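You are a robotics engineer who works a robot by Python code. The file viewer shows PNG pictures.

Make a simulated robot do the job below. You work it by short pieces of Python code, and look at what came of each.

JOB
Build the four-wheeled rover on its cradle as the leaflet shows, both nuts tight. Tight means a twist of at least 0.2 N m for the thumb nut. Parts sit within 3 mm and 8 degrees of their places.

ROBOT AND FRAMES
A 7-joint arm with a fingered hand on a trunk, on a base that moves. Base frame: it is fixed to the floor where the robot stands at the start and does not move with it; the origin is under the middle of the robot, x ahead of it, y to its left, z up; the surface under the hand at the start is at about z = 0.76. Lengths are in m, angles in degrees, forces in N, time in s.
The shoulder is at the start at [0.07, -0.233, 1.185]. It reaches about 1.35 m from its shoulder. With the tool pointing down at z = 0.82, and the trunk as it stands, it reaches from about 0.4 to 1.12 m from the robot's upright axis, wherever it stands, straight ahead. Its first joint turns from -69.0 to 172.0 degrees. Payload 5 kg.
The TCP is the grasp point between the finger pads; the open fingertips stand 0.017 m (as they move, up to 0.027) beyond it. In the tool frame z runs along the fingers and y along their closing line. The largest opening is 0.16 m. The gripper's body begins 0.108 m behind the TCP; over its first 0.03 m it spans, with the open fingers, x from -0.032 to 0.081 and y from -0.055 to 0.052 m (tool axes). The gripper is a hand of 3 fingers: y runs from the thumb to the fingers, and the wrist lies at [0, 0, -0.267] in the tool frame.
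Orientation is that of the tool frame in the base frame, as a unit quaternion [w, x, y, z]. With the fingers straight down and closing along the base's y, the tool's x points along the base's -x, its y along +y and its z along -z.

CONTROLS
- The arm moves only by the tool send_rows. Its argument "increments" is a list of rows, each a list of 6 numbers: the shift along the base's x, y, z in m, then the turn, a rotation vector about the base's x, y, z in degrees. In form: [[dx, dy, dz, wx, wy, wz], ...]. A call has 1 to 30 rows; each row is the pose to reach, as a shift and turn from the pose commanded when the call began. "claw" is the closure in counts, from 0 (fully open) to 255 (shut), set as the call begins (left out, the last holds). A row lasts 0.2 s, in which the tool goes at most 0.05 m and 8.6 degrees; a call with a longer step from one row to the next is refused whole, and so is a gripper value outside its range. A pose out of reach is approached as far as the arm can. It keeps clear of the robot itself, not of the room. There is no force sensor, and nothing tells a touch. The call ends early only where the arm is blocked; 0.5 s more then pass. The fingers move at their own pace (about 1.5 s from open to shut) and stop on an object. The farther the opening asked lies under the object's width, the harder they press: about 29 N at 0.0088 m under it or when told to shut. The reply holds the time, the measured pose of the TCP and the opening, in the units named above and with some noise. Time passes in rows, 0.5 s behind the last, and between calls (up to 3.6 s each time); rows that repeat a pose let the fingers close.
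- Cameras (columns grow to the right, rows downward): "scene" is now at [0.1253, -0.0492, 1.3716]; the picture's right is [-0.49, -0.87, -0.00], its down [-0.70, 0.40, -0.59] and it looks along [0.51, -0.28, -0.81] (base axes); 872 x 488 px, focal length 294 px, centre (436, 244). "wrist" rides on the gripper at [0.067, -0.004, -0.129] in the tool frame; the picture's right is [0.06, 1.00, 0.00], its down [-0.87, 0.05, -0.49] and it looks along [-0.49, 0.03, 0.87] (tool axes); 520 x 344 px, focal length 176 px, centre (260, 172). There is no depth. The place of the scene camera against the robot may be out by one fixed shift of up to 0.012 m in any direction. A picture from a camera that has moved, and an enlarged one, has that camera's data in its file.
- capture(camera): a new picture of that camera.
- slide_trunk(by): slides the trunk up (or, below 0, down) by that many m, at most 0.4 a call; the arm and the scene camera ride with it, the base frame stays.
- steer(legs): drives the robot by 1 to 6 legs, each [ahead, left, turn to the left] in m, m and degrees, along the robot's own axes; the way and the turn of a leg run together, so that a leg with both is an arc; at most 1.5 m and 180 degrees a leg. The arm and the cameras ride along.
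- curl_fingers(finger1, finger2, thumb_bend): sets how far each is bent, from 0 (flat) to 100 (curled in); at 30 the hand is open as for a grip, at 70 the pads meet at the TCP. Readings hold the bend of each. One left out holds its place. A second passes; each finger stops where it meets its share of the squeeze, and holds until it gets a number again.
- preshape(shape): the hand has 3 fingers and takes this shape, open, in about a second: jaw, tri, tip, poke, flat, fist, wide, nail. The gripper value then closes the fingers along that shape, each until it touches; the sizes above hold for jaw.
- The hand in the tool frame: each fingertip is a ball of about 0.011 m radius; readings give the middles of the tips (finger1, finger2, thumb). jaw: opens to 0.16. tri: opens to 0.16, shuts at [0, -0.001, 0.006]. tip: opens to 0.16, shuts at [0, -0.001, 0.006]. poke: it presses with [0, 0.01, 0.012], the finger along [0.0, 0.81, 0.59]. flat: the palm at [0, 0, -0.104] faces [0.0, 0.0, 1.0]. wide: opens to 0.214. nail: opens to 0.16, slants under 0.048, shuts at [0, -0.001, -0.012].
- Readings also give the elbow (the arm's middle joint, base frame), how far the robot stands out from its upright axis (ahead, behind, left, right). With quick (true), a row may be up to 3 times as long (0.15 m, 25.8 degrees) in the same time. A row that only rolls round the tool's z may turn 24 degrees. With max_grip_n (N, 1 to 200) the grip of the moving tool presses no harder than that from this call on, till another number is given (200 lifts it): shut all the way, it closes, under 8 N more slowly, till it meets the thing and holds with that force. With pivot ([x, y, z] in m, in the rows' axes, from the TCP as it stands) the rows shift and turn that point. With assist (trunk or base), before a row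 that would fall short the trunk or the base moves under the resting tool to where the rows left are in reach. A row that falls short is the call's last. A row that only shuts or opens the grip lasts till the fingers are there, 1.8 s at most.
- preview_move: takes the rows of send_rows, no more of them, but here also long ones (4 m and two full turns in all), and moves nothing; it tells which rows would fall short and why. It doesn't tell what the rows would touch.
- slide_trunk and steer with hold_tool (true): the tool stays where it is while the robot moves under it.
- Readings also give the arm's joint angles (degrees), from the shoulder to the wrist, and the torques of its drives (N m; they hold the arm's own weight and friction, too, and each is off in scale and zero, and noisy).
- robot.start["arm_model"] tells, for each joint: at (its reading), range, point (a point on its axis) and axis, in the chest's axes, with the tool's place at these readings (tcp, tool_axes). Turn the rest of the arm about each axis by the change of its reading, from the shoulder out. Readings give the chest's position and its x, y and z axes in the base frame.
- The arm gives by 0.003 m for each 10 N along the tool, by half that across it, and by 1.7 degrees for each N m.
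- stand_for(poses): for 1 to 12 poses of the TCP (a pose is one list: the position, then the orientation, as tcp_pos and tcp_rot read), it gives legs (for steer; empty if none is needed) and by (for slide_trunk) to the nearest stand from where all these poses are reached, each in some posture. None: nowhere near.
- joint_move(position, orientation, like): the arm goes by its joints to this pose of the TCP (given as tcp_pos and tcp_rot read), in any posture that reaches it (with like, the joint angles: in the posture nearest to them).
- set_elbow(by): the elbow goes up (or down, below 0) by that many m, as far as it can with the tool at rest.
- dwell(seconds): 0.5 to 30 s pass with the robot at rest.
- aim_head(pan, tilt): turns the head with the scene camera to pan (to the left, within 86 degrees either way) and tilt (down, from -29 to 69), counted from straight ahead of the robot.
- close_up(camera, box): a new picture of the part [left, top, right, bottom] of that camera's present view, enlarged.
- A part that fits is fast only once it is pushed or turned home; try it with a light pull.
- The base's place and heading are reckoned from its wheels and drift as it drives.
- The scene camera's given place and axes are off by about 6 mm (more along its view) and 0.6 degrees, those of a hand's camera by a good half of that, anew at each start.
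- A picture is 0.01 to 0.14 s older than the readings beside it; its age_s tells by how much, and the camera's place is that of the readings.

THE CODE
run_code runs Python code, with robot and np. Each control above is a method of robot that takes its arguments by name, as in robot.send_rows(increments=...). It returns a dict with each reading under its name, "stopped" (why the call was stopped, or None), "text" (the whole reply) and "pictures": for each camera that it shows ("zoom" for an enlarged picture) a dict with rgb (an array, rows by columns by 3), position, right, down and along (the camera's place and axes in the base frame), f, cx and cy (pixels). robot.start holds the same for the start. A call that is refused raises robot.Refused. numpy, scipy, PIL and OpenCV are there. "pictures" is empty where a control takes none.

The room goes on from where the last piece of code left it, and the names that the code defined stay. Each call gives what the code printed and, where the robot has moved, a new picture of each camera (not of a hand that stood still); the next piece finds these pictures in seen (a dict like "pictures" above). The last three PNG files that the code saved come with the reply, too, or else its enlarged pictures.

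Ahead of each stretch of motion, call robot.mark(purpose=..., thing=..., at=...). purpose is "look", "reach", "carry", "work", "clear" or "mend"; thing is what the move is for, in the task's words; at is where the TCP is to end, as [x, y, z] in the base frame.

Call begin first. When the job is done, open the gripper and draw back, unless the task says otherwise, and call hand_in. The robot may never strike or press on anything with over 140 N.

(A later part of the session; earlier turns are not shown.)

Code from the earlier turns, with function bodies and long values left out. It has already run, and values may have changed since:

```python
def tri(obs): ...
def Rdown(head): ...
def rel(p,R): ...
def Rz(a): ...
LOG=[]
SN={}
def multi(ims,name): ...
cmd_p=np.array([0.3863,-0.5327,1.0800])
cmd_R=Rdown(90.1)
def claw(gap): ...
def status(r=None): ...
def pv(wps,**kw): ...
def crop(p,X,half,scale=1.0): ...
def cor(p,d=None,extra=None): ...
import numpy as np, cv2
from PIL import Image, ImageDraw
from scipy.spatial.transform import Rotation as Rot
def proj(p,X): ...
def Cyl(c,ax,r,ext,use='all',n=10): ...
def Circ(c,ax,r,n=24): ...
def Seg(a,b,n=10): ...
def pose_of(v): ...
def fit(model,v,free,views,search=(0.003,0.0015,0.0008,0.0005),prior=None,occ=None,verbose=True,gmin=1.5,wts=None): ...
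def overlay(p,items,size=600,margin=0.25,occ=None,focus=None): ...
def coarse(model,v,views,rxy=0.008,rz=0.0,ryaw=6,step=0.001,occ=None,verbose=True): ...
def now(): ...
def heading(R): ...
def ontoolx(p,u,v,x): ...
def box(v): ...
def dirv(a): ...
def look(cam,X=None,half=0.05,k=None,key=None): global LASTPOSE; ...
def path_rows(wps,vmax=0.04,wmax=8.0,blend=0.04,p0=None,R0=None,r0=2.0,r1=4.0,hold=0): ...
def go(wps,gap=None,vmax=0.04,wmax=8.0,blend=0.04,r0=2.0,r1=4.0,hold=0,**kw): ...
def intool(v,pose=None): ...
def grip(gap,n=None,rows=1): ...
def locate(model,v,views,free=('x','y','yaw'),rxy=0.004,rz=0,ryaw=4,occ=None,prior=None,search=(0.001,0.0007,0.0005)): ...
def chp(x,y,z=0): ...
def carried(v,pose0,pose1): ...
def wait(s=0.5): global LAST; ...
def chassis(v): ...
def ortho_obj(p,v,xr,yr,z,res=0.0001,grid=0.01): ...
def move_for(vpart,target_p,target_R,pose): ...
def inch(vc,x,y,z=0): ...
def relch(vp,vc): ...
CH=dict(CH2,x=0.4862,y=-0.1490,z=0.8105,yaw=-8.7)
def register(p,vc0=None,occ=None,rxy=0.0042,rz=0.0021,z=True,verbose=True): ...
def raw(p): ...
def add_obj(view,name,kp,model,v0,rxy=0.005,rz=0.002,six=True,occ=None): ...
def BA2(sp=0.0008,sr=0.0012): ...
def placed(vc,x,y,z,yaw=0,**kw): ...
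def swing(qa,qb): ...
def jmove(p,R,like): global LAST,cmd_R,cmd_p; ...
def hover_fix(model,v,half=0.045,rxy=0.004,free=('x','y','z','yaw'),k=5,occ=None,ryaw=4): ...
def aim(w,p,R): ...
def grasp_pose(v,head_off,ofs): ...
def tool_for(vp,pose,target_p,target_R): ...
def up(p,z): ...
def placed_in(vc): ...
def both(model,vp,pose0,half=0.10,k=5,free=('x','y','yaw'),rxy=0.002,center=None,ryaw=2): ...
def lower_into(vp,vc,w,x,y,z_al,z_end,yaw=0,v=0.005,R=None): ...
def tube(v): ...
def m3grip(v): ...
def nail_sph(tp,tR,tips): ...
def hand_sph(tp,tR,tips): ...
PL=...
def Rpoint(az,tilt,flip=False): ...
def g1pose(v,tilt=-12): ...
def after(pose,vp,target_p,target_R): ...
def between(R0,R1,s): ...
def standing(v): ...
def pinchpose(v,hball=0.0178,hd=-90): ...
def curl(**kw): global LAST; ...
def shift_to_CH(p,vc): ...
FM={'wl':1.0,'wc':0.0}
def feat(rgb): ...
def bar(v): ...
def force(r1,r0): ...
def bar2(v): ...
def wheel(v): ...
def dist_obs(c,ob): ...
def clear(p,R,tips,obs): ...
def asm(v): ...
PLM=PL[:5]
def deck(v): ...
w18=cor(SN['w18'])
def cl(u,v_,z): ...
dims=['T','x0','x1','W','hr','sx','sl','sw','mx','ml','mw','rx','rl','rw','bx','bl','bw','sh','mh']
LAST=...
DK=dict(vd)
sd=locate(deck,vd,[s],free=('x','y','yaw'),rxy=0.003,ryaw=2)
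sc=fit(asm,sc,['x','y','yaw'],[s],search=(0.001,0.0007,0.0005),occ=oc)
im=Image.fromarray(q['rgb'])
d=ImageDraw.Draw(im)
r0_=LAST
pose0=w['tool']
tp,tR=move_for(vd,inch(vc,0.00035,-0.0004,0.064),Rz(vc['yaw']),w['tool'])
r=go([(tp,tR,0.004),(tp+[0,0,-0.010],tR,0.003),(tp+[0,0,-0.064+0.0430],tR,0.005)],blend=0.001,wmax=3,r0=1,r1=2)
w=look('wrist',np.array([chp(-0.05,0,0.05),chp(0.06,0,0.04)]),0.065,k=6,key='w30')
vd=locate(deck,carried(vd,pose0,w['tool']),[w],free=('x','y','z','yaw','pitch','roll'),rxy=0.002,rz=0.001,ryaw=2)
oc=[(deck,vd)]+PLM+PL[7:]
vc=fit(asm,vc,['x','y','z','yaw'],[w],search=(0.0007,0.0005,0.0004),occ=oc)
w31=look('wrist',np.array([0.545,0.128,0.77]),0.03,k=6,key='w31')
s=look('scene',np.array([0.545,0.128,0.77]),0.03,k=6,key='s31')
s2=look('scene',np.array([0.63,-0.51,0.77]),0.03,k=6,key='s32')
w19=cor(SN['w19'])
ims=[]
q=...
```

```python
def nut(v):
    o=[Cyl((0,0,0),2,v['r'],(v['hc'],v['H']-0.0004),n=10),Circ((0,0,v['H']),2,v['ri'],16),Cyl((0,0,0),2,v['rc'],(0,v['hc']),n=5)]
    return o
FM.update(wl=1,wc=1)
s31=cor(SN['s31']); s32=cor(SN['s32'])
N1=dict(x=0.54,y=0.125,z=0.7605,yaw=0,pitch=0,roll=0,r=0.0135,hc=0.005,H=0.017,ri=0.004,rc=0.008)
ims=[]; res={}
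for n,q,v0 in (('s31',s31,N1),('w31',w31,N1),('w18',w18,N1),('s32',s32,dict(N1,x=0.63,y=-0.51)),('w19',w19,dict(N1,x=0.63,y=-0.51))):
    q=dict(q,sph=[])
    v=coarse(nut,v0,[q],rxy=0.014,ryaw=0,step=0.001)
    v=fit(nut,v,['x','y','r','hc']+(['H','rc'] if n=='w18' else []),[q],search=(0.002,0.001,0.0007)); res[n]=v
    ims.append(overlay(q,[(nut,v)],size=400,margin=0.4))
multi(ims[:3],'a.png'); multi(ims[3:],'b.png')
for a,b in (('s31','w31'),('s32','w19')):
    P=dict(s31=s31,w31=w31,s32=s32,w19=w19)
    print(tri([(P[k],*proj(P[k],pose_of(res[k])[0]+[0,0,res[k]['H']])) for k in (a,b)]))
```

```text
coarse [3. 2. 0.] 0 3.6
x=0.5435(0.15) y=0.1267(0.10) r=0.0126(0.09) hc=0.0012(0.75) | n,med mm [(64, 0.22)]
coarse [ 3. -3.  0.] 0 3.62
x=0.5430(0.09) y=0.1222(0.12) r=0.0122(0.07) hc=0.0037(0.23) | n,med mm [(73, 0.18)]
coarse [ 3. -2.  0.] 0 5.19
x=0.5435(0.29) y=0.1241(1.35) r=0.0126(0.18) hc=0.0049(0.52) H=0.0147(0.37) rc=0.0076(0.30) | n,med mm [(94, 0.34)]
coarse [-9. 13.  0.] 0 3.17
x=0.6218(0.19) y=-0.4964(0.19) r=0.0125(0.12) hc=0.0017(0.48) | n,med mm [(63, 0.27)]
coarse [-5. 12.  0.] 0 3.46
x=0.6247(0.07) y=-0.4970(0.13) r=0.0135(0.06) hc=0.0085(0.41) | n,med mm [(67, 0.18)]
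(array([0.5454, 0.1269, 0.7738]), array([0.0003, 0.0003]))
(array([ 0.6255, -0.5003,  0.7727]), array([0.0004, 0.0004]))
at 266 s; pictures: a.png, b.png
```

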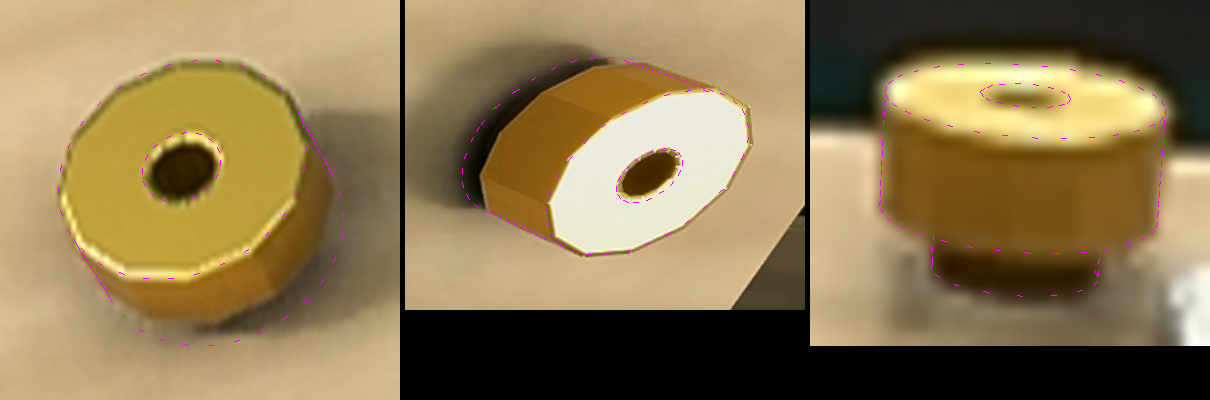

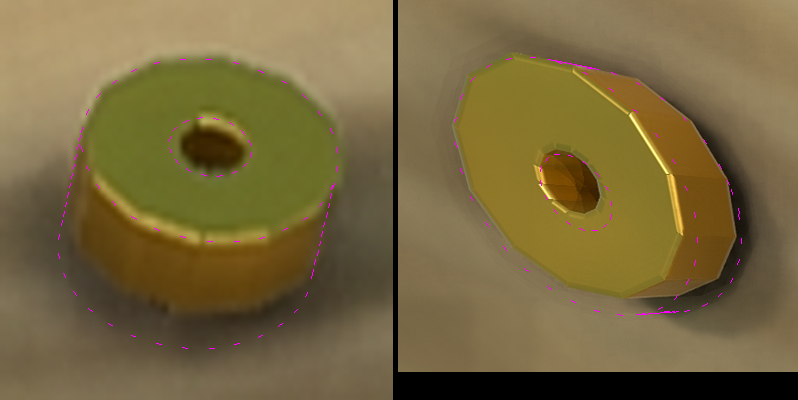

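```python
NUT=dict(r=0.0128,hc=0.004,H=0.014,ri=0.0038,rc=0.008)
N1=dict(NUT,x=0.545,y=0.127,z=0.7605,yaw=0,pitch=0,roll=0)
N2=dict(NUT,x=0.625,y=-0.4995,z=0.7605,yaw=0,pitch=0,roll=0)
def spin_wps(P,H,V=None):
    """waypoints with headings H (may differ by more than 180); first is the start"""
    out=[]
    for i in range(1,len(P)):
        n=max(1,int(np.ceil(abs(H[i]-H[i-1])/60)))
        for k in range(1,n+1):
            wp=(np.array(P[i-1])+(np.array(P[i])-np.array(P[i-1]))*k/n,Rdown(H[i-1]+(H[i]-H[i-1])*k/n))
            out.append(wp+((V[i-1],) if V and V[i-1] else ()))
    return out
p=np.array([N1['x'],N1['y'],0.81]); h0=heading(cmd_R)
st=chp(-0.054,0,0.085)
wps=spin_wps([cmd_p,up(cmd_p,0.90),[0.53,0.07,0.89],p,up(p,0.88),st],[h0,h0,170,200,230,325])
rr=pv(wps); print(rr['text'])
wps=spin_wps([cmd_p,up(cmd_p,0.90),[0.53,0.07,0.89],p,up(p,0.88),st,st],[h0,h0,170,200,230,325,360])
rr=pv(wps); print(rr['text'])
```

```text
18 would fall short: row 13, 14, 15, 16, 17, 18 (row 13: joint 5, 7 at its end (1 is at the shoulder); short by 0.014 m and 102.0 degrees; another posture of the arm reaches the last pose; with assist the robot looks for a place from which the rows are in reach)
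would fall short: row 13, 14, 15, 16, 17, 18 (row 13: joint 5, 7 at its end (1 is at the shoulder); short by 0.014 m and 102.0 degrees; another posture of the arm reaches the last pose; with assist the robot looks for a place from which the rows are in reach)
fingertips at the last pose, as now bent (base frame): [[0.47, -0.149, 0.89], [0.453, -0.173, 0.89], [0.402, -0.119, 0.891]]
20 would fall short: row 13, 14, 15, 16, 17, 18, 19 (row 13: joint 5, 7 at its end (1 is at the shoulder); short by 0.014 m and 100.0 degrees; another posture of the arm reaches the last pose; with assist the robot looks for a place from which the rows are in reach)
would fall short: row 13, 14, 15, 16, 17, 18, 19 (row 13: joint 5, 7 at its end (1 is at the shoulder); short by 0.014 m and 100.0 degrees; another posture of the arm reaches the last pose; with assist the robot looks for a place from which the rows are in reach)
fingertips at the last pose, as now bent (base frame): [[0.468, -0.125, 0.89], [0.468, -0.155, 0.89], [0.395, -0.14, 0.891]]
at 266 s; pictures: scene, wrist
```

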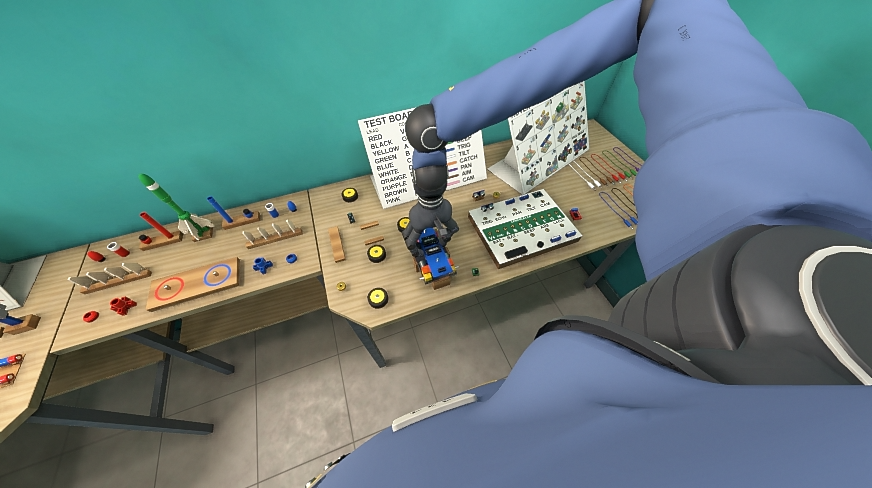

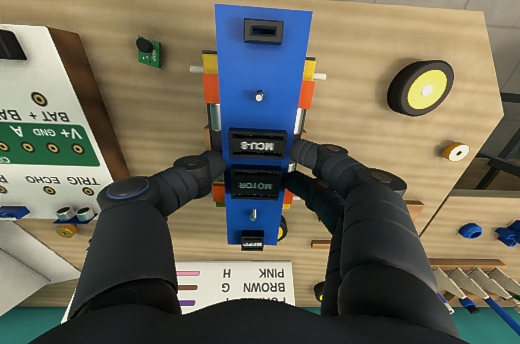

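```python
am=robot.start['arm_model']
try:
    for j in am['joints']: print(j['range'],j['at'])
except Exception as e: print(am)
for sx in (-1,1):
    st=chp(sx*0.054,0,0.075)
    for h1 in (360,-180):
        n=abs(h1-80)//10
        rows=[(st,Rdown(80+np.sign(h1)*10*k)) for k in range(n+1)]
        rr=robot.preview_move(increments=[[float(x) for x in rel(p,R)] for p,R in rows]); print(sx,h1,rr['text'].split('\n')[0][:200])
```

```text
{'at': [12.89, 125.53, -11.37, 118.89, -75.18, 31.48, 25.38], 'range': [[-66.0, 170.0], [-23.0, 147.0], [-147.0, 147.0], [2.0, 144.0], [-84.0, 84.0], [-115.0, 115.0], [-172.0, 172.0]], 'point': [[0.068, -0.1384, 0.0015], [0.068, -0.2263, 0.002], [0.046, -0.3629, 0.0982], [0.032, -0.6858, 0.3251], [0.4407, -0.5909, 0.2521], [0.462, -0.6362, 0.1723], [0.4621, -0.6368, 0.1173]], 'axis': [[0.0, -1.0, 0.0058], [-0.9744, -0.0013, -0.2247], [-0.1306, -0.8105, 0.5709], [0.0128, 0.5745, 0.8184], [0.3646, -0.7648, 0.5311], [0.9034, 0.4289, -0.0026], [0.0022, -0.0106, -0.9999]], 'slides': [False, False, False, False, False, False, False], 'tcp': [0.4626, -0.6391, -0.0945], 'tool_axes': [[-1.0, -0.0002, -0.0022], [-0.0002, 0.9999, -0.0106], [0.0022, -0.0106, -0.9999]]}
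-1 360 would fall short: row 20, 21, 22, 23, 24, 25, 26, 27, 28 (row 20: joint 7 at its end (1 is at the shoulder); short by 0.0 m and 85.0 degrees; another posture of the arm reaches the last pose; with ass
-1 -180 would fall short: row 10, 11, 12, 13, 14, 15, 16, 17, 18, 19 (row 10: joint 5, 7 at its end (1 is at the shoulder); short by 0.001 m and 4.0 degrees; another posture of the arm reaches the last pose; 
1 360 would fall short: row 20, 21, 22, 23, 24, 25, 26, 27 (row 20: joint 5, 7 at its end (1 is at the shoulder); short by 0.001 m and 72.0 degrees; another posture of the arm reaches the last pose; with as
1 -180 would fall short: row 12, 13, 14, 15, 16, 17, 18, 19 (row 12: joint 5, 7 at its end (1 is at the shoulder); short by 0.002 m and 12.0 degrees; another posture of the arm reaches the last pose; with as
at 266 s; pictures: scene, wrist
```

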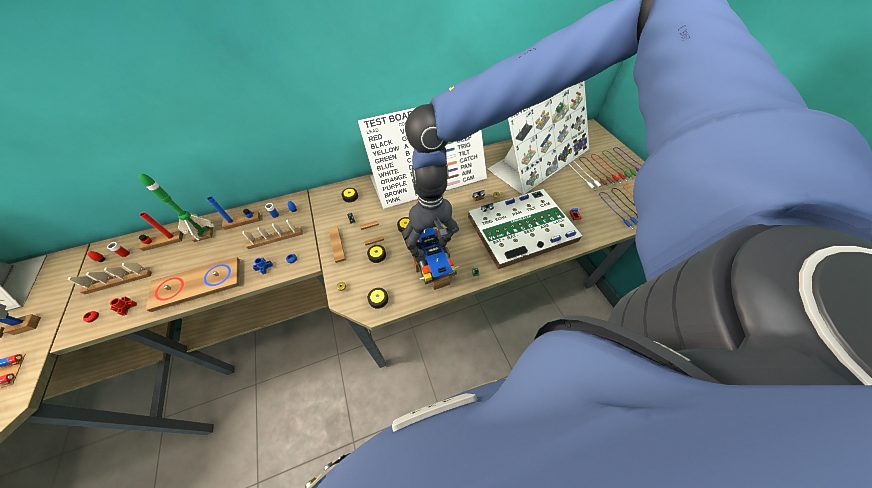

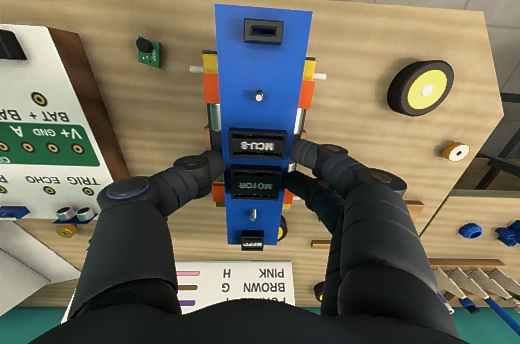

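```python
def rels(rows):
    out=[]; prev=np.zeros(3)
    for p,R in rows:
        rv=np.degrees(Rot.from_matrix(R@cmd_R.T).as_rotvec()); a=np.linalg.norm(rv)
        if a>1e-6:
            c=[rv/a*(a+360*k) for k in (-2,-1,0,1)]; rv=min(c,key=lambda x:np.linalg.norm(x-prev))
        prev=rv; out.append([float(x) for x in list(np.array(p)-cmd_p)+list(rv)])
    return out
def send(rows,gap=None,quiet=False,**kw):
    global cmd_p,cmd_R,LAST
    while rows:
        ch,rows=rows[:30],rows[30:]
        args=dict(increments=rels(ch),**kw)
        if gap is not None: args['claw']=claw(gap)
        r=robot.send_rows(**args); LAST=r; LOG.append(r)
        cmd_p,cmd_R=ch[-1][0].copy(),ch[-1][1].copy(); r['cmd']=(cmd_p.copy(),cmd_R.copy())
        short='short' in r['text']
        if r['stopped'] or short:
            print('!!!',r['text']); break
    if not quiet: status(r)
    return r
def pv(wps,**kw):
    rows=path_rows(wps,**kw); st=max(1,int(np.ceil(len(rows)/29)))
    rows=rows[::-1][::st][::-1]
    r=robot.preview_move(increments=rels(rows)); print(len(rows),r['text'].split('\n')[0]); return r
for sx in (-1,1):
    st=chp(sx*0.054,0,0.075)
    rows=[(st,Rdown(80+10*k)) for k in range(30)]
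    rr=robot.preview_move(increments=rels(rows)); print(sx,rr['text'].split('\n')[0][:200])
st=chp(-0.054,0,0.085)
wps=spin_wps([cmd_p,up(cmd_p,0.90),[0.53,0.07,0.89],p,up(p,0.88),st],[h0,h0,170,200,230,325])
rr=pv(wps)
Image.new('RGB',(8,8)).save('a.png')
```

```text
-1 would fall short: row 28, 29, 30 (row 28: joint 3, 7 at its end (1 is at the shoulder); short by 0.002 m and 6.0 degrees; another posture of the arm reaches the last pose; with assist the robot looks 
1 would fall short: row 27, 28, 29, 30 (row 27: joint 3, 7 at its end (1 is at the shoulder); short by 0.001 m and 4.0 degrees; another posture of the arm reaches the last pose; with assist the robot lo
18 every row is in reach
at 266 s; pictures: scene, wrist, a.png
```

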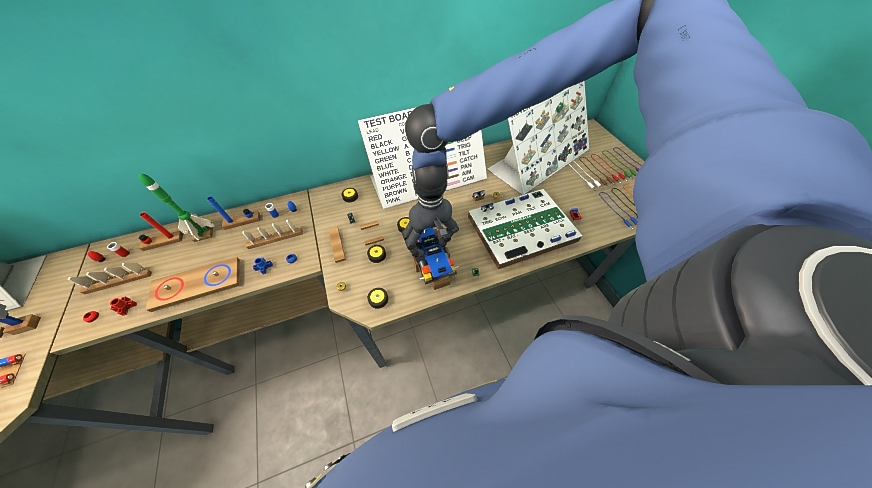

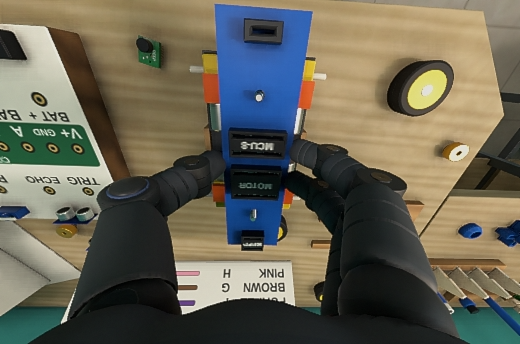

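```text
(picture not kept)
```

```python
r0_=LAST
r=go([(cmd_p+[0.0004,0,-0.002],cmd_R)],vmax=0.003); print(force(r,r0_))
robot.mark(purpose='clear',thing='deck',at=[float(x) for x in up(cmd_p,0.90)])
r=grip(0.07)
robot.mark(purpose='reach',thing='first thumb nut',at=[N1['x'],N1['y'],0.778])
p=np.array([N1['x'],N1['y'],0.815]); h0=heading(cmd_R)
wps=spin_wps([cmd_p,up(cmd_p,0.895),[0.505,-0.07,0.905],[0.535,0.085,0.875],p],[h0,h0,115,170,190],[0.02,None,None,None])
r=go(wps,vmax=0.04,blend=0.02)
FM.update(wl=1,wc=1)
w=look('wrist',pose_of(N1)[0]+[0,0,0.01],0.025,k=6,key='w33')
vn=locate(nut,N1,[w],free=('x','y','r','ri'),rxy=0.004)
s=look('scene',chp(0,0,0.03),0.11,k=6,key='s33')
multi([overlay(w,[(nut,vn)],size=600,margin=0.4),Image.fromarray(s['rgb'])],'a.png')
```

```text
t 266.3 tcp [0.4884, -0.1499, 0.8606] err mm [-0.1 -0.1 -0.2] deg [ 0.01  0.02 -0.02] gap 0.0516 [57.0, 57.0, 57.0] [[0.0151, 0.0361, 0.0056], [-0.0151, 0.0361, 0.006], [0.0004, -0.0371, 0.0044]]
   q [95.9, 50.4, -119.6, 125.7, -66.2, -11.5, 81.4] tq [39.14, -2.01, 13.0, 5.86, 0.33, -0.39, -0.08] chest [-0.0735, 0.1138, 1.3732]
[-1.35  0.32  0.06  0.11 -0.1   0.16]
t 267.8 tcp [0.4885, -0.1504, 0.8602] err mm [-0.  -0.6 -0.6] deg [ 0.01  0.02 -0.02] gap 0.07 [53.0, 53.0, 53.0] [[0.0149, 0.0447, 0.006], [-0.0143, 0.0451, 0.0063], [-0.0001, -0.046, 0.0053]]
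   q [95.8, 50.5, -119.6, 125.6, -66.2, -11.6, 81.3] tq [38.82, -1.65, 12.72, 5.57, 0.2, -0.25, -0.24] chest [-0.0736, 0.1139, 1.3732]
t 271.8 tcp [0.5455, 0.1278, 0.8149] err mm [ 0.5  0.8 -0.1] deg [0.07 0.09 0.14] gap 0.0701 [53.0, 53.0, 53.0] [[0.0149, 0.0447, 0.006], [-0.0151, 0.0459, 0.0065], [-0.0001, -0.046, 0.0053]]
   q [92.7, 16.6, -120.1, 109.3, -61.3, -7.0, -9.9] tq [50.6, 0.6, 14.02, 4.7, 0.14, -0.24, -0.14] chest [-0.0724, 0.1162, 1.378]
coarse [-1.2  0.2  0. ] 0 4.83
x=0.5439(0.06) y=0.1269(0.07) r=0.0125(0.05) ri=0.0035(0.10) | n,med mm [(72, 0.11)]
at 272 s; pictures: scene, wrist, a.png
```

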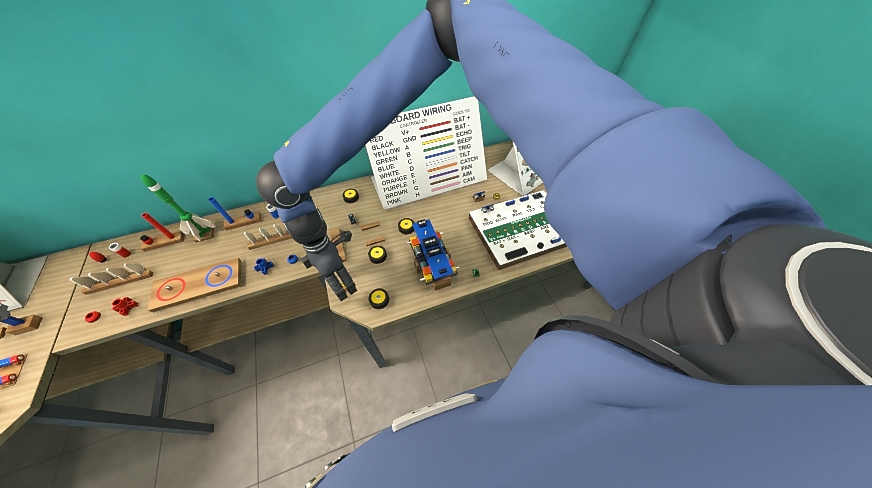

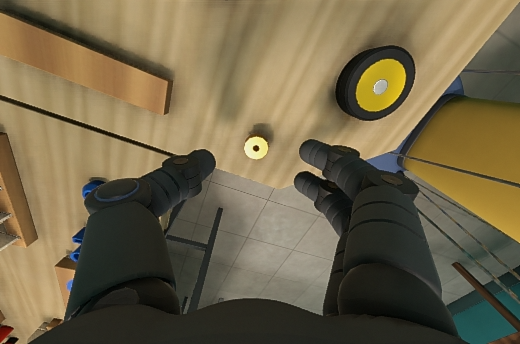

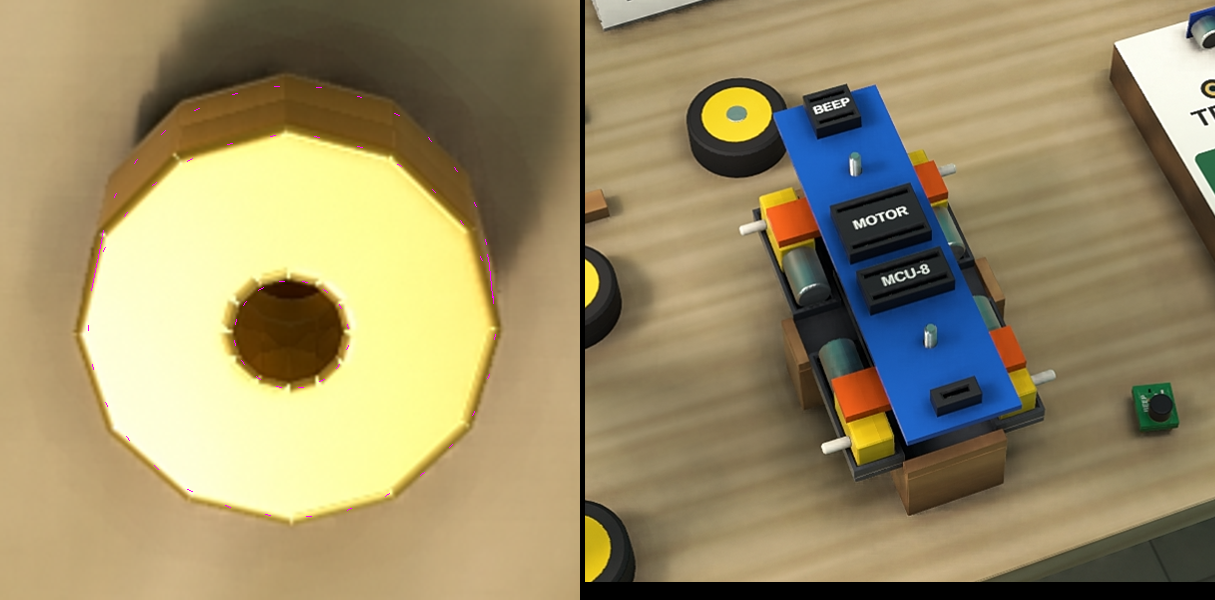

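```python
def nut12(v):
    o=[Cyl((0,0,0),2,v['r']*0.955,(v['hc']+0.0002,v['H']),'none'),Cyl((0,0,0),2,v['rc'],(0,v['hc']),n=5),Circ((0,0,v['H']),2,v['ri'],12)]
    for k in range(12):
        a,b=np.radians([30*k,30*k+30])
        for z,rr_ in ((v['H'],v['r']-v['c']),(v['hc']+v['c'],v['r'])):
            o.append(Seg((rr_*np.cos(a),rr_*np.sin(a),z),(rr_*np.cos(b),rr_*np.sin(b),z),4))
    return o
vn=dict(vn,r=0.013,c=0.0004,yaw=12,ri=0.0038,hc=0.0036)
vn=fit(nut12,vn,['x','y','yaw','r','c','ri','hc'],[w],search=(0.0005,0.0003,0.0002),prior=dict(c=0.0002))
overlay(w,[(nut12,vn)],size=700,margin=0.2).save('a.png')
R=Rdown(190); p=pose_of(vn)[0]-R@np.array([0,0.002,0.0183])
tp,tR=aim(w,p,R); print(tp-cmd_p,tp)
```

```text
x=0.5442(0.04) y=0.1268(0.05) yaw=14.08(0.91) r=0.0130(0.08) c=0.0004(0.09) ri=0.0034(0.08) hc=0.0033(0.37) | n,med mm [(85, 0.04)]
[ 0.0034 -0.0001 -0.0373] [0.5484 0.1269 0.7777]
at 272 s; pictures: a.png
```

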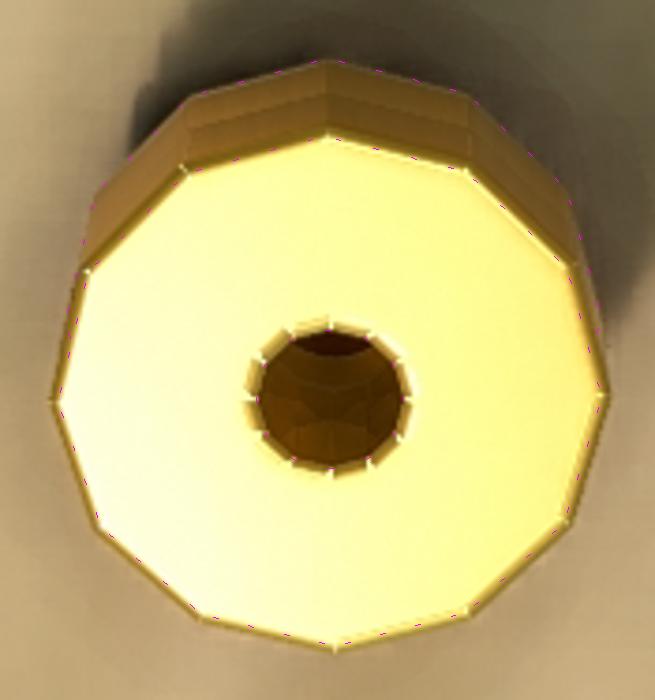

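```python
NUT=dict(r=0.013,c=0.0004,hc=0.0035,H=0.014,ri=0.0036,rc=0.008); vn.update(NUT)
r0_=LAST
r=go([(tp+[0,0,0.02],tR,0.008),(tp,tR,0.007)],gap=0.034,blend=0.004,r0=1,r1=2)
print(force(r,r0_))
r=grip(0.013,8)
w=look('wrist',pose_of(vn)[0]+[0,0,0.01],0.03,k=6)
vn1=coarse(nut12,vn,[w],rxy=0.003,rz=0.001,ryaw=8,step=0.0005)
vn1=fit(nut12,vn1,['x','y','z','yaw'],[w],search=(0.0005,0.0003,0.0002))
print(intool(vn1,w['tool'])[0]*1000)
overlay(w,[(nut12,vn1)],size=800,margin=0.8).save('a.png')
```

```text
t 273.4 tcp [0.5486, 0.1284, 0.7785] err mm [0.2 1.5 0.8] deg [-0.24  0.15 -0.1 ] gap 0.0332 [62.0, 62.0, 62.0] [[0.015, 0.0271, 0.0057], [-0.0153, 0.0267, 0.0061], [0.0, -0.0275, 0.0046]]
   q [89.9, 15.6, -121.2, 106.2, -60.3, -8.7, -11.6] tq [47.42, 1.54, 11.76, 3.96, 0.09, -0.45, -0.2] chest [-0.0726, 0.116, 1.378]
[-0.85  0.4   6.16 -0.06 -0.01 -0.05]
t 274.1 tcp [0.5495, 0.1283, 0.7784] err mm [1.1 1.4 0.7] deg [ 0.02 -0.07 -0.1 ] gap 0.0179 [66.0, 66.0, 65.0] [[0.0156, 0.0186, 0.0068], [-0.0155, 0.0196, 0.0055], [-0.0001, -0.0209, 0.005]]
   q [89.9, 15.7, -121.2, 106.3, -60.1, -8.8, -11.7] tq [47.21, 0.57, 11.51, 5.44, -0.1, 0.05, -0.08] chest [-0.0727, 0.1162, 1.378]
coarse [2.5 3.  0. ] 2.0 6.08
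x=0.5468(0.07) y=0.1296(0.23) z=0.7609(0.46) yaw=16.19(1.14) | n,med mm [(51, 0.04)]
[-0.2803  1.34   18.1335]
at 274 s; pictures: scene, wrist, a.png
```

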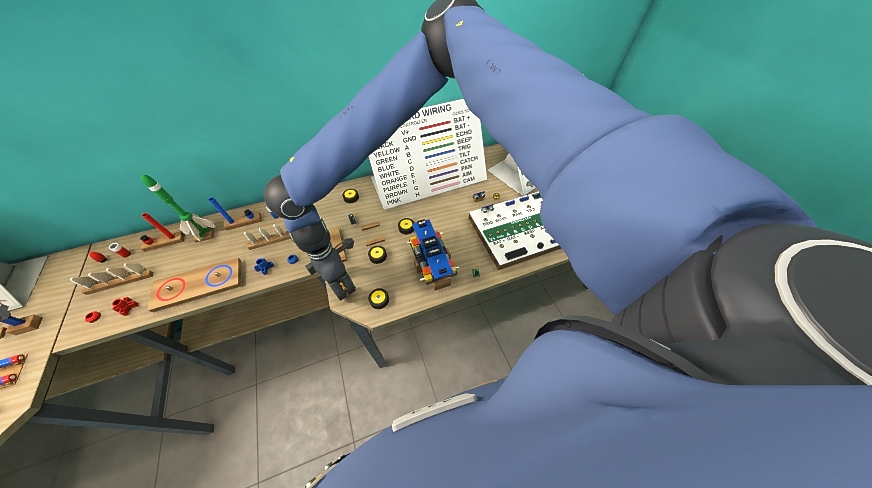

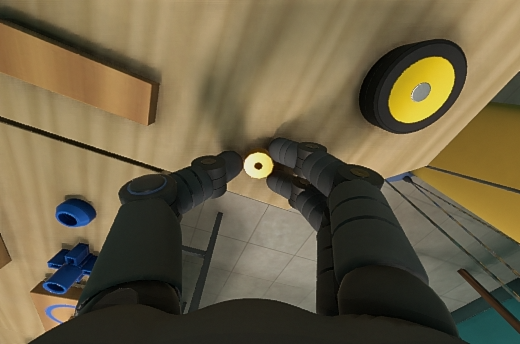

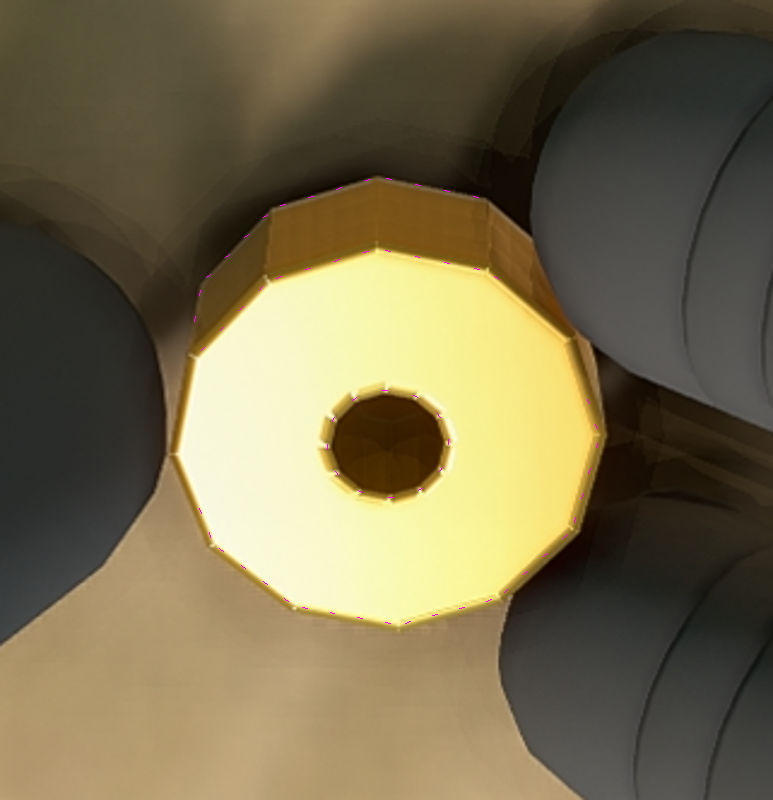

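```python
w=look('wrist',pose_of(vn)[0]+[0,0,0.01],0.03,k=6)
vn1=coarse(nut12,vn1,[w],rxy=0.002,rz=0.001,ryaw=8,step=0.0005)
vn1=fit(nut12,vn1,['x','y','z','yaw'],[w],search=(0.0005,0.0003,0.0002))
print(intool(vn1,w['tool'])[0]*1000)
overlay(w,[(nut12,vn1)],size=800,margin=0.8).save('a.png')
rr=robot.preview_move(increments=[[0,0,0.001,0,0,0]]); print({k:v for k,v in rr.items() if k not in('pictures',)})
```

```text
coarse [0. 0. 0.] 0.0 6.19
x=0.5469(0.07) y=0.1298(0.21) z=0.7605(0.44) yaw=16.14(1.14) | n,med mm [(58, 0.07)]
[-0.4476  1.2543 18.5211]
{'stopped': None, 'text': 'every row is in reach\nfingertips at the last pose, as now bent (base frame): [[0.532, 0.109, 0.772], [0.527, 0.138, 0.772], [0.57, 0.131, 0.774]]', 'every row is in reach': '', 'fingertips at the last pose, as now bent (base frame)': [[0.532, 0.109, 0.772], [0.527, 0.138, 0.772], [0.57, 0.131, 0.774]]}
at 274 s; pictures: scene, wrist, a.png
```

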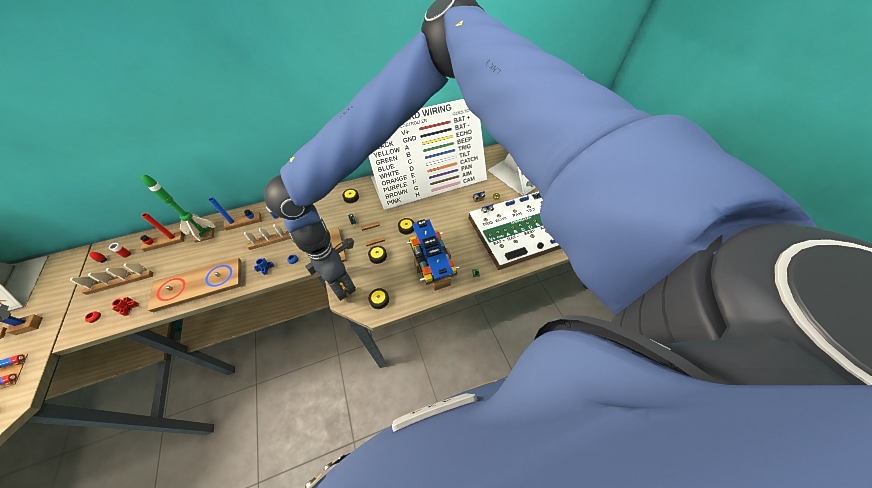

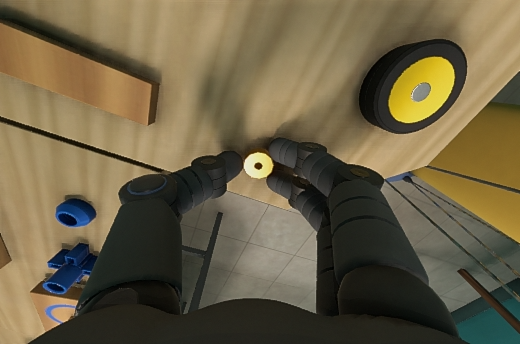

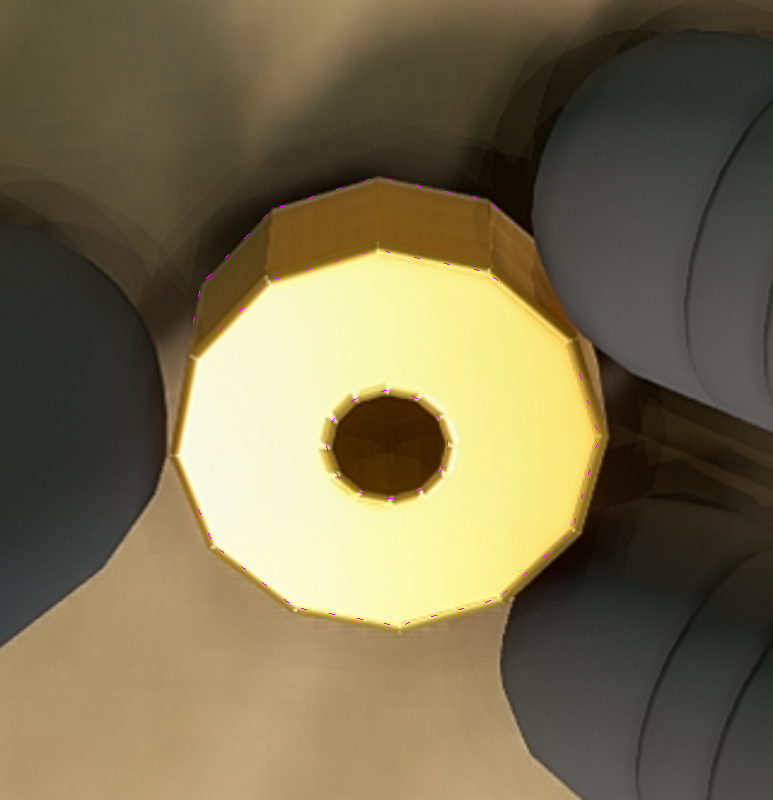

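```python
r=send([(cmd_p+[0,0,0.0009],cmd_R.copy())]*2,0.009,max_grip_n=8)
w=look('wrist',pose_of(vn)[0]+[0,0,0.01],0.03,k=6)
vn1=coarse(nut12,vn1,[w],rxy=0.003,rz=0.001,ryaw=8,step=0.0005)
vn1=fit(nut12,vn1,['x','y','z','yaw'],[w],search=(0.0005,0.0003,0.0002))
print(intool(vn1,w['tool'])[0]*1000)
overlay(w,[(nut12,vn1)],size=800,margin=0.8).save('a.png')
```

```text
t 275.0 tcp [0.5481, 0.1265, 0.7771] err mm [-0.3 -0.4 -1.5] deg [ 0.    0.09 -0.1 ] gap 0.0178 [67.0, 67.0, 65.0] [[0.0151, 0.0161, 0.0057], [-0.0152, 0.0184, 0.0061], [0.0002, -0.0207, 0.0038]]
   q [89.9, 15.8, -121.2, 106.3, -60.2, -8.8, -11.7] tq [49.69, -0.19, 13.62, 4.68, 0.1, -0.17, -0.14] chest [-0.0725, 0.116, 1.3779]
coarse [-1.  -0.5  1. ] 2.0 6.06
x=0.5456(0.07) y=0.1294(0.25) z=0.7612(0.50) yaw=18.03(1.32) | n,med mm [(43, 0.04)]
[-0.6378  1.6877 17.4402]
at 275 s; pictures: scene, wrist, a.png
```

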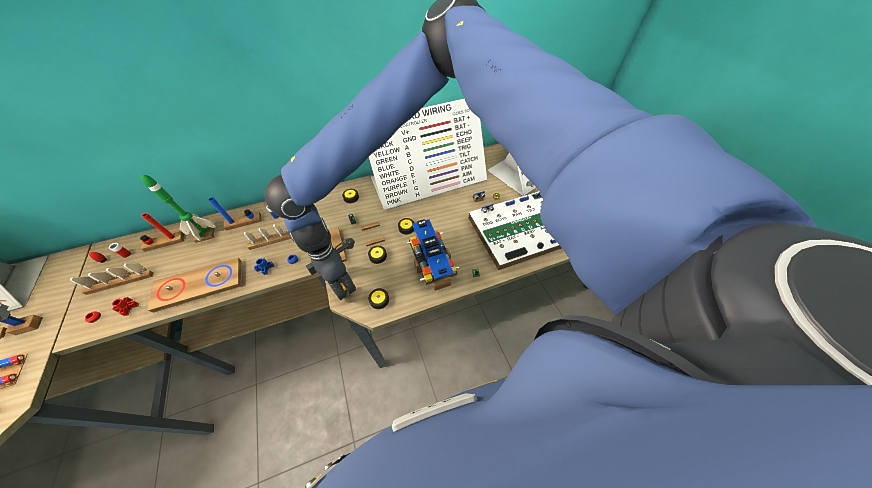

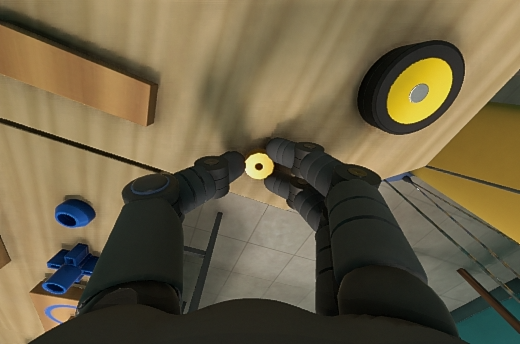

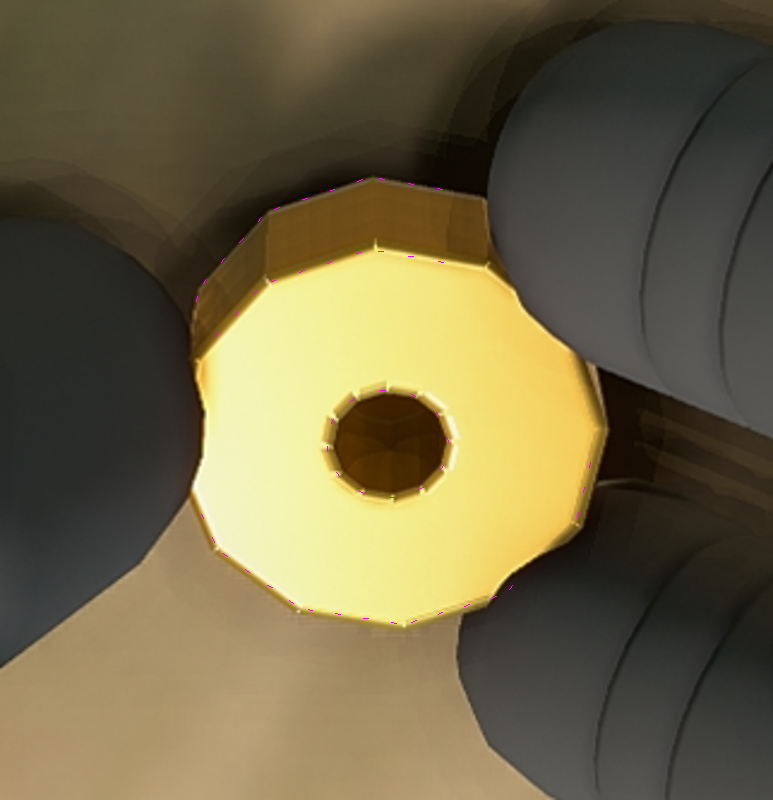

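```python
pose0=w['tool']; vn=dict(vn1)
robot.mark(purpose='carry',thing='first thumb nut',at=[float(x) for x in chp(-0.054,0,0.076)])
pin=np.array([-0.0003,0.0016,0.018])
tR=Rdown(322); tp=chp(-0.054,0,0.068)+[0.0005,0,0]-tR@pin
wps=spin_wps([cmd_p,up(cmd_p,0.80),[0.52,0.08,0.89],tp+[0.01,0.04,0.018],tp],[190,192,245,305,322],[0.012,None,None,None])
rr=pv(wps)
r=go(wps,vmax=0.035,r0=1,r1=4,blend=0.02)
def deckn(v):
    o=deck(v)
    for sx in (1,-1): o+=[Cyl((sx*0.054,0,0),2,0.003,(0.004,v['st']-0.001),'side',8),Circ((sx*0.054,0,v['st']),2,0.002,12)]
    return o
DKP=placed(CH,0,0,0.0425,0,**{k:DK[k] for k in dims}); DKP['st']=0.0172
w=look('wrist',np.array([chp(-0.07,0,0.05),chp(0.04,0,0.05)]),0.05,k=6,key='w34')
vn=coarse(nut12,carried(vn,pose0,w['tool']),[w],rxy=0.002,rz=0.001,ryaw=8,step=0.0005)
vn=fit(nut12,vn,['x','y','z','yaw'],[w],search=(0.0005,0.0003,0.0002))
print(intool(vn,w['tool'])[0]*1000)
vd=locate(deckn,DKP,[w],free=('x','y','z','yaw'),rxy=0.0035,rz=0.0028,ryaw=0,occ=[(nut12,vn)])
print(relch(vn,vd))
overlay(w,[(nut12,vn),(deckn,vd)],size=1300,margin=0.1).save('a.png')
```

```text
22 every row is in reach
t 279.5 tcp [0.4319, -0.1383, 0.8971] err mm [ 0.   0.8 -0.4] deg [ 0.26 -0.   -0.3 ] gap 0.0163 [67.0, 67.0, 65.0] [[0.0151, 0.0161, 0.0057], [-0.0152, 0.0164, 0.0063], [0.0007, -0.0212, 0.0051]]
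   q [103.1, 48.7, -126.1, 134.1, -64.9, -11.6, -151.6] tq [37.44, -5.17, 10.9, 6.29, 0.06, -0.35, -0.19] chest [-0.0733, 0.1132, 1.3754]
coarse [0.5 0.5 0.5] -2.0 5.86
x=0.4328(0.19) y=-0.1412(0.20) z=0.8766(0.55) yaw=149.89(1.45) | n,med mm [(43, 0.06)]
[-1.1849  1.6255 19.2938]
coarse [ 0.  -0.7 -2.1] 0 5.04
x=0.4853(0.05) y=-0.1498(0.04) z=0.8523(0.11) yaw=-9.38(0.02) | n,med mm [(272, 0.09)]
(array([-53.24,  -0.11,  24.3 ]), array([159.27,  -0.18,  -0.05]))
at 280 s; pictures: scene, wrist, a.png
```

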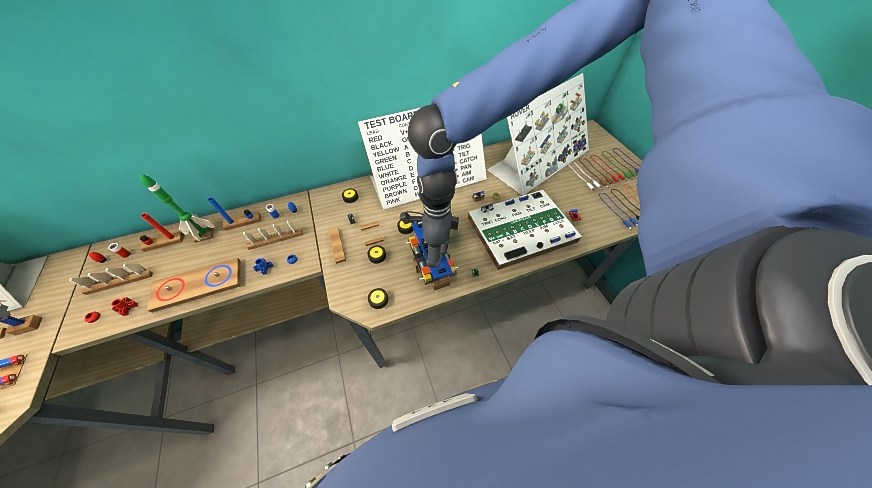

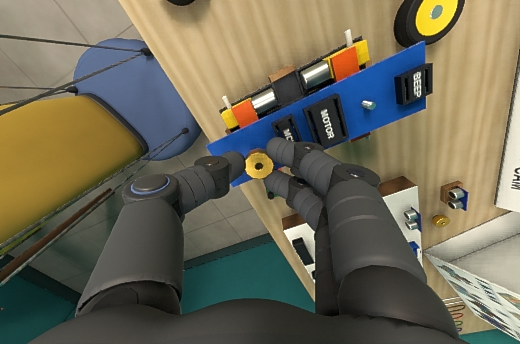

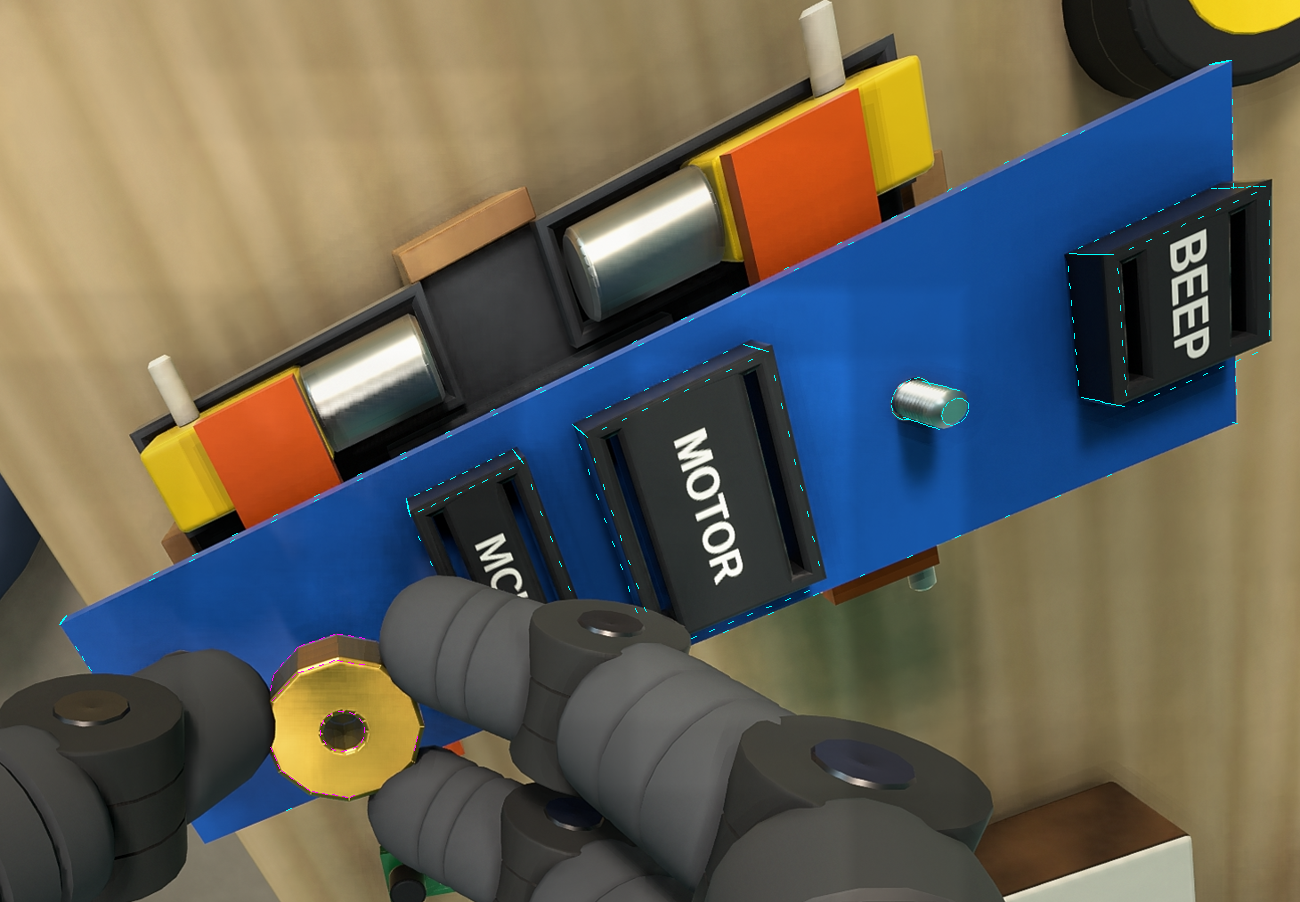

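```python
def nutshot(key=None,half=0.05,free=('x','y','z','yaw'),sx=-1,rz=0.001,size=1100,depth=None):
    global w,vn,vd,pose0
    w=look('wrist',np.array([chp(-0.06,0,0.05),chp(0.06,0,0.05)]),half,k=6,key=key)
    v=carried(vn,pose0,w['tool']); v.update(pitch=0,roll=0)
    v=coarse(nut12,v,[w],rxy=0.002,rz=rz,ryaw=14,step=0.0005,verbose=False)
    vn=fit(nut12,v,list(free),[w],search=(0.0005,0.0003,0.0002))
    vd=coarse(deckn,DKP,[w],rxy=0.0035,rz=0.0035,ryaw=0,step=0.0007,occ=[(nut12,vn)],verbose=False)
    vd=fit(deckn,vd,['x','y','z','yaw','pitch','roll'],[w],search=(0.001,0.0007,0.0005),occ=[(nut12,vn)],prior=dict(roll=0.5))
    pose0=w['tool']
    print('nut in tool',(intool(vn,w['tool'])[0]*1000).round(2),'in deck',*relch(vn,vd),'tcp in deck',(pose_of(vd)[1].T@(w['tool'][0]-pose_of(vd)[0])*1000).round(2))
    overlay(w,[(nut12,vn),(deckn,vd)],size=size,margin=0.05).save('a.png')
pose0=w['tool']; r0_=LAST
d=Rz(-9.4)@np.array([-0.0009,-0.0001,0])
r=go([(cmd_p+d+[0,0,-0.004],cmd_R,0.004),(cmd_p+d+[0,0,-0.0096],cmd_R,0.002)],blend=0.001,r0=1,r1=2)
print(force(r,r0_))
nutshot()
```

```text
t 281.0 tcp [0.4304, -0.1385, 0.8872] err mm [-0.6  0.6 -0.7] deg [0.21 0.1  0.1 ] gap 0.0166 [67.0, 67.0, 65.0] [[0.0151, 0.0161, 0.0057], [-0.0152, 0.0164, 0.0063], [0.0007, -0.0212, 0.0051]]
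   q [102.1, 48.7, -126.3, 133.8, -64.4, -12.5, -152.5] tq [36.83, -3.19, 11.02, 6.1, 0.2, -0.32, -0.18] chest [-0.0733, 0.1133, 1.3754]
[-0.17  0.15  0.61 -0.17 -0.04  0.02]
x=0.4304(0.21) y=-0.1411(0.23) z=0.8686(0.59) yaw=150.82(1.61) | n,med mm [(44, 0.08)]
x=0.4848(0.06) y=-0.1504(0.06) z=0.8526(0.21) yaw=-9.37(0.03) pitch=-0.42(0.12) roll=-0.51(0.24) | n,med mm [(255, 0.08)]
nut in tool [-0.95  1.49 18.99] in deck [-55.04   0.17  16.4 ] [160.19  -0.57  -0.34] tcp in deck [-55.75   1.48  35.42]
at 281 s; pictures: scene, wrist, a.png
```

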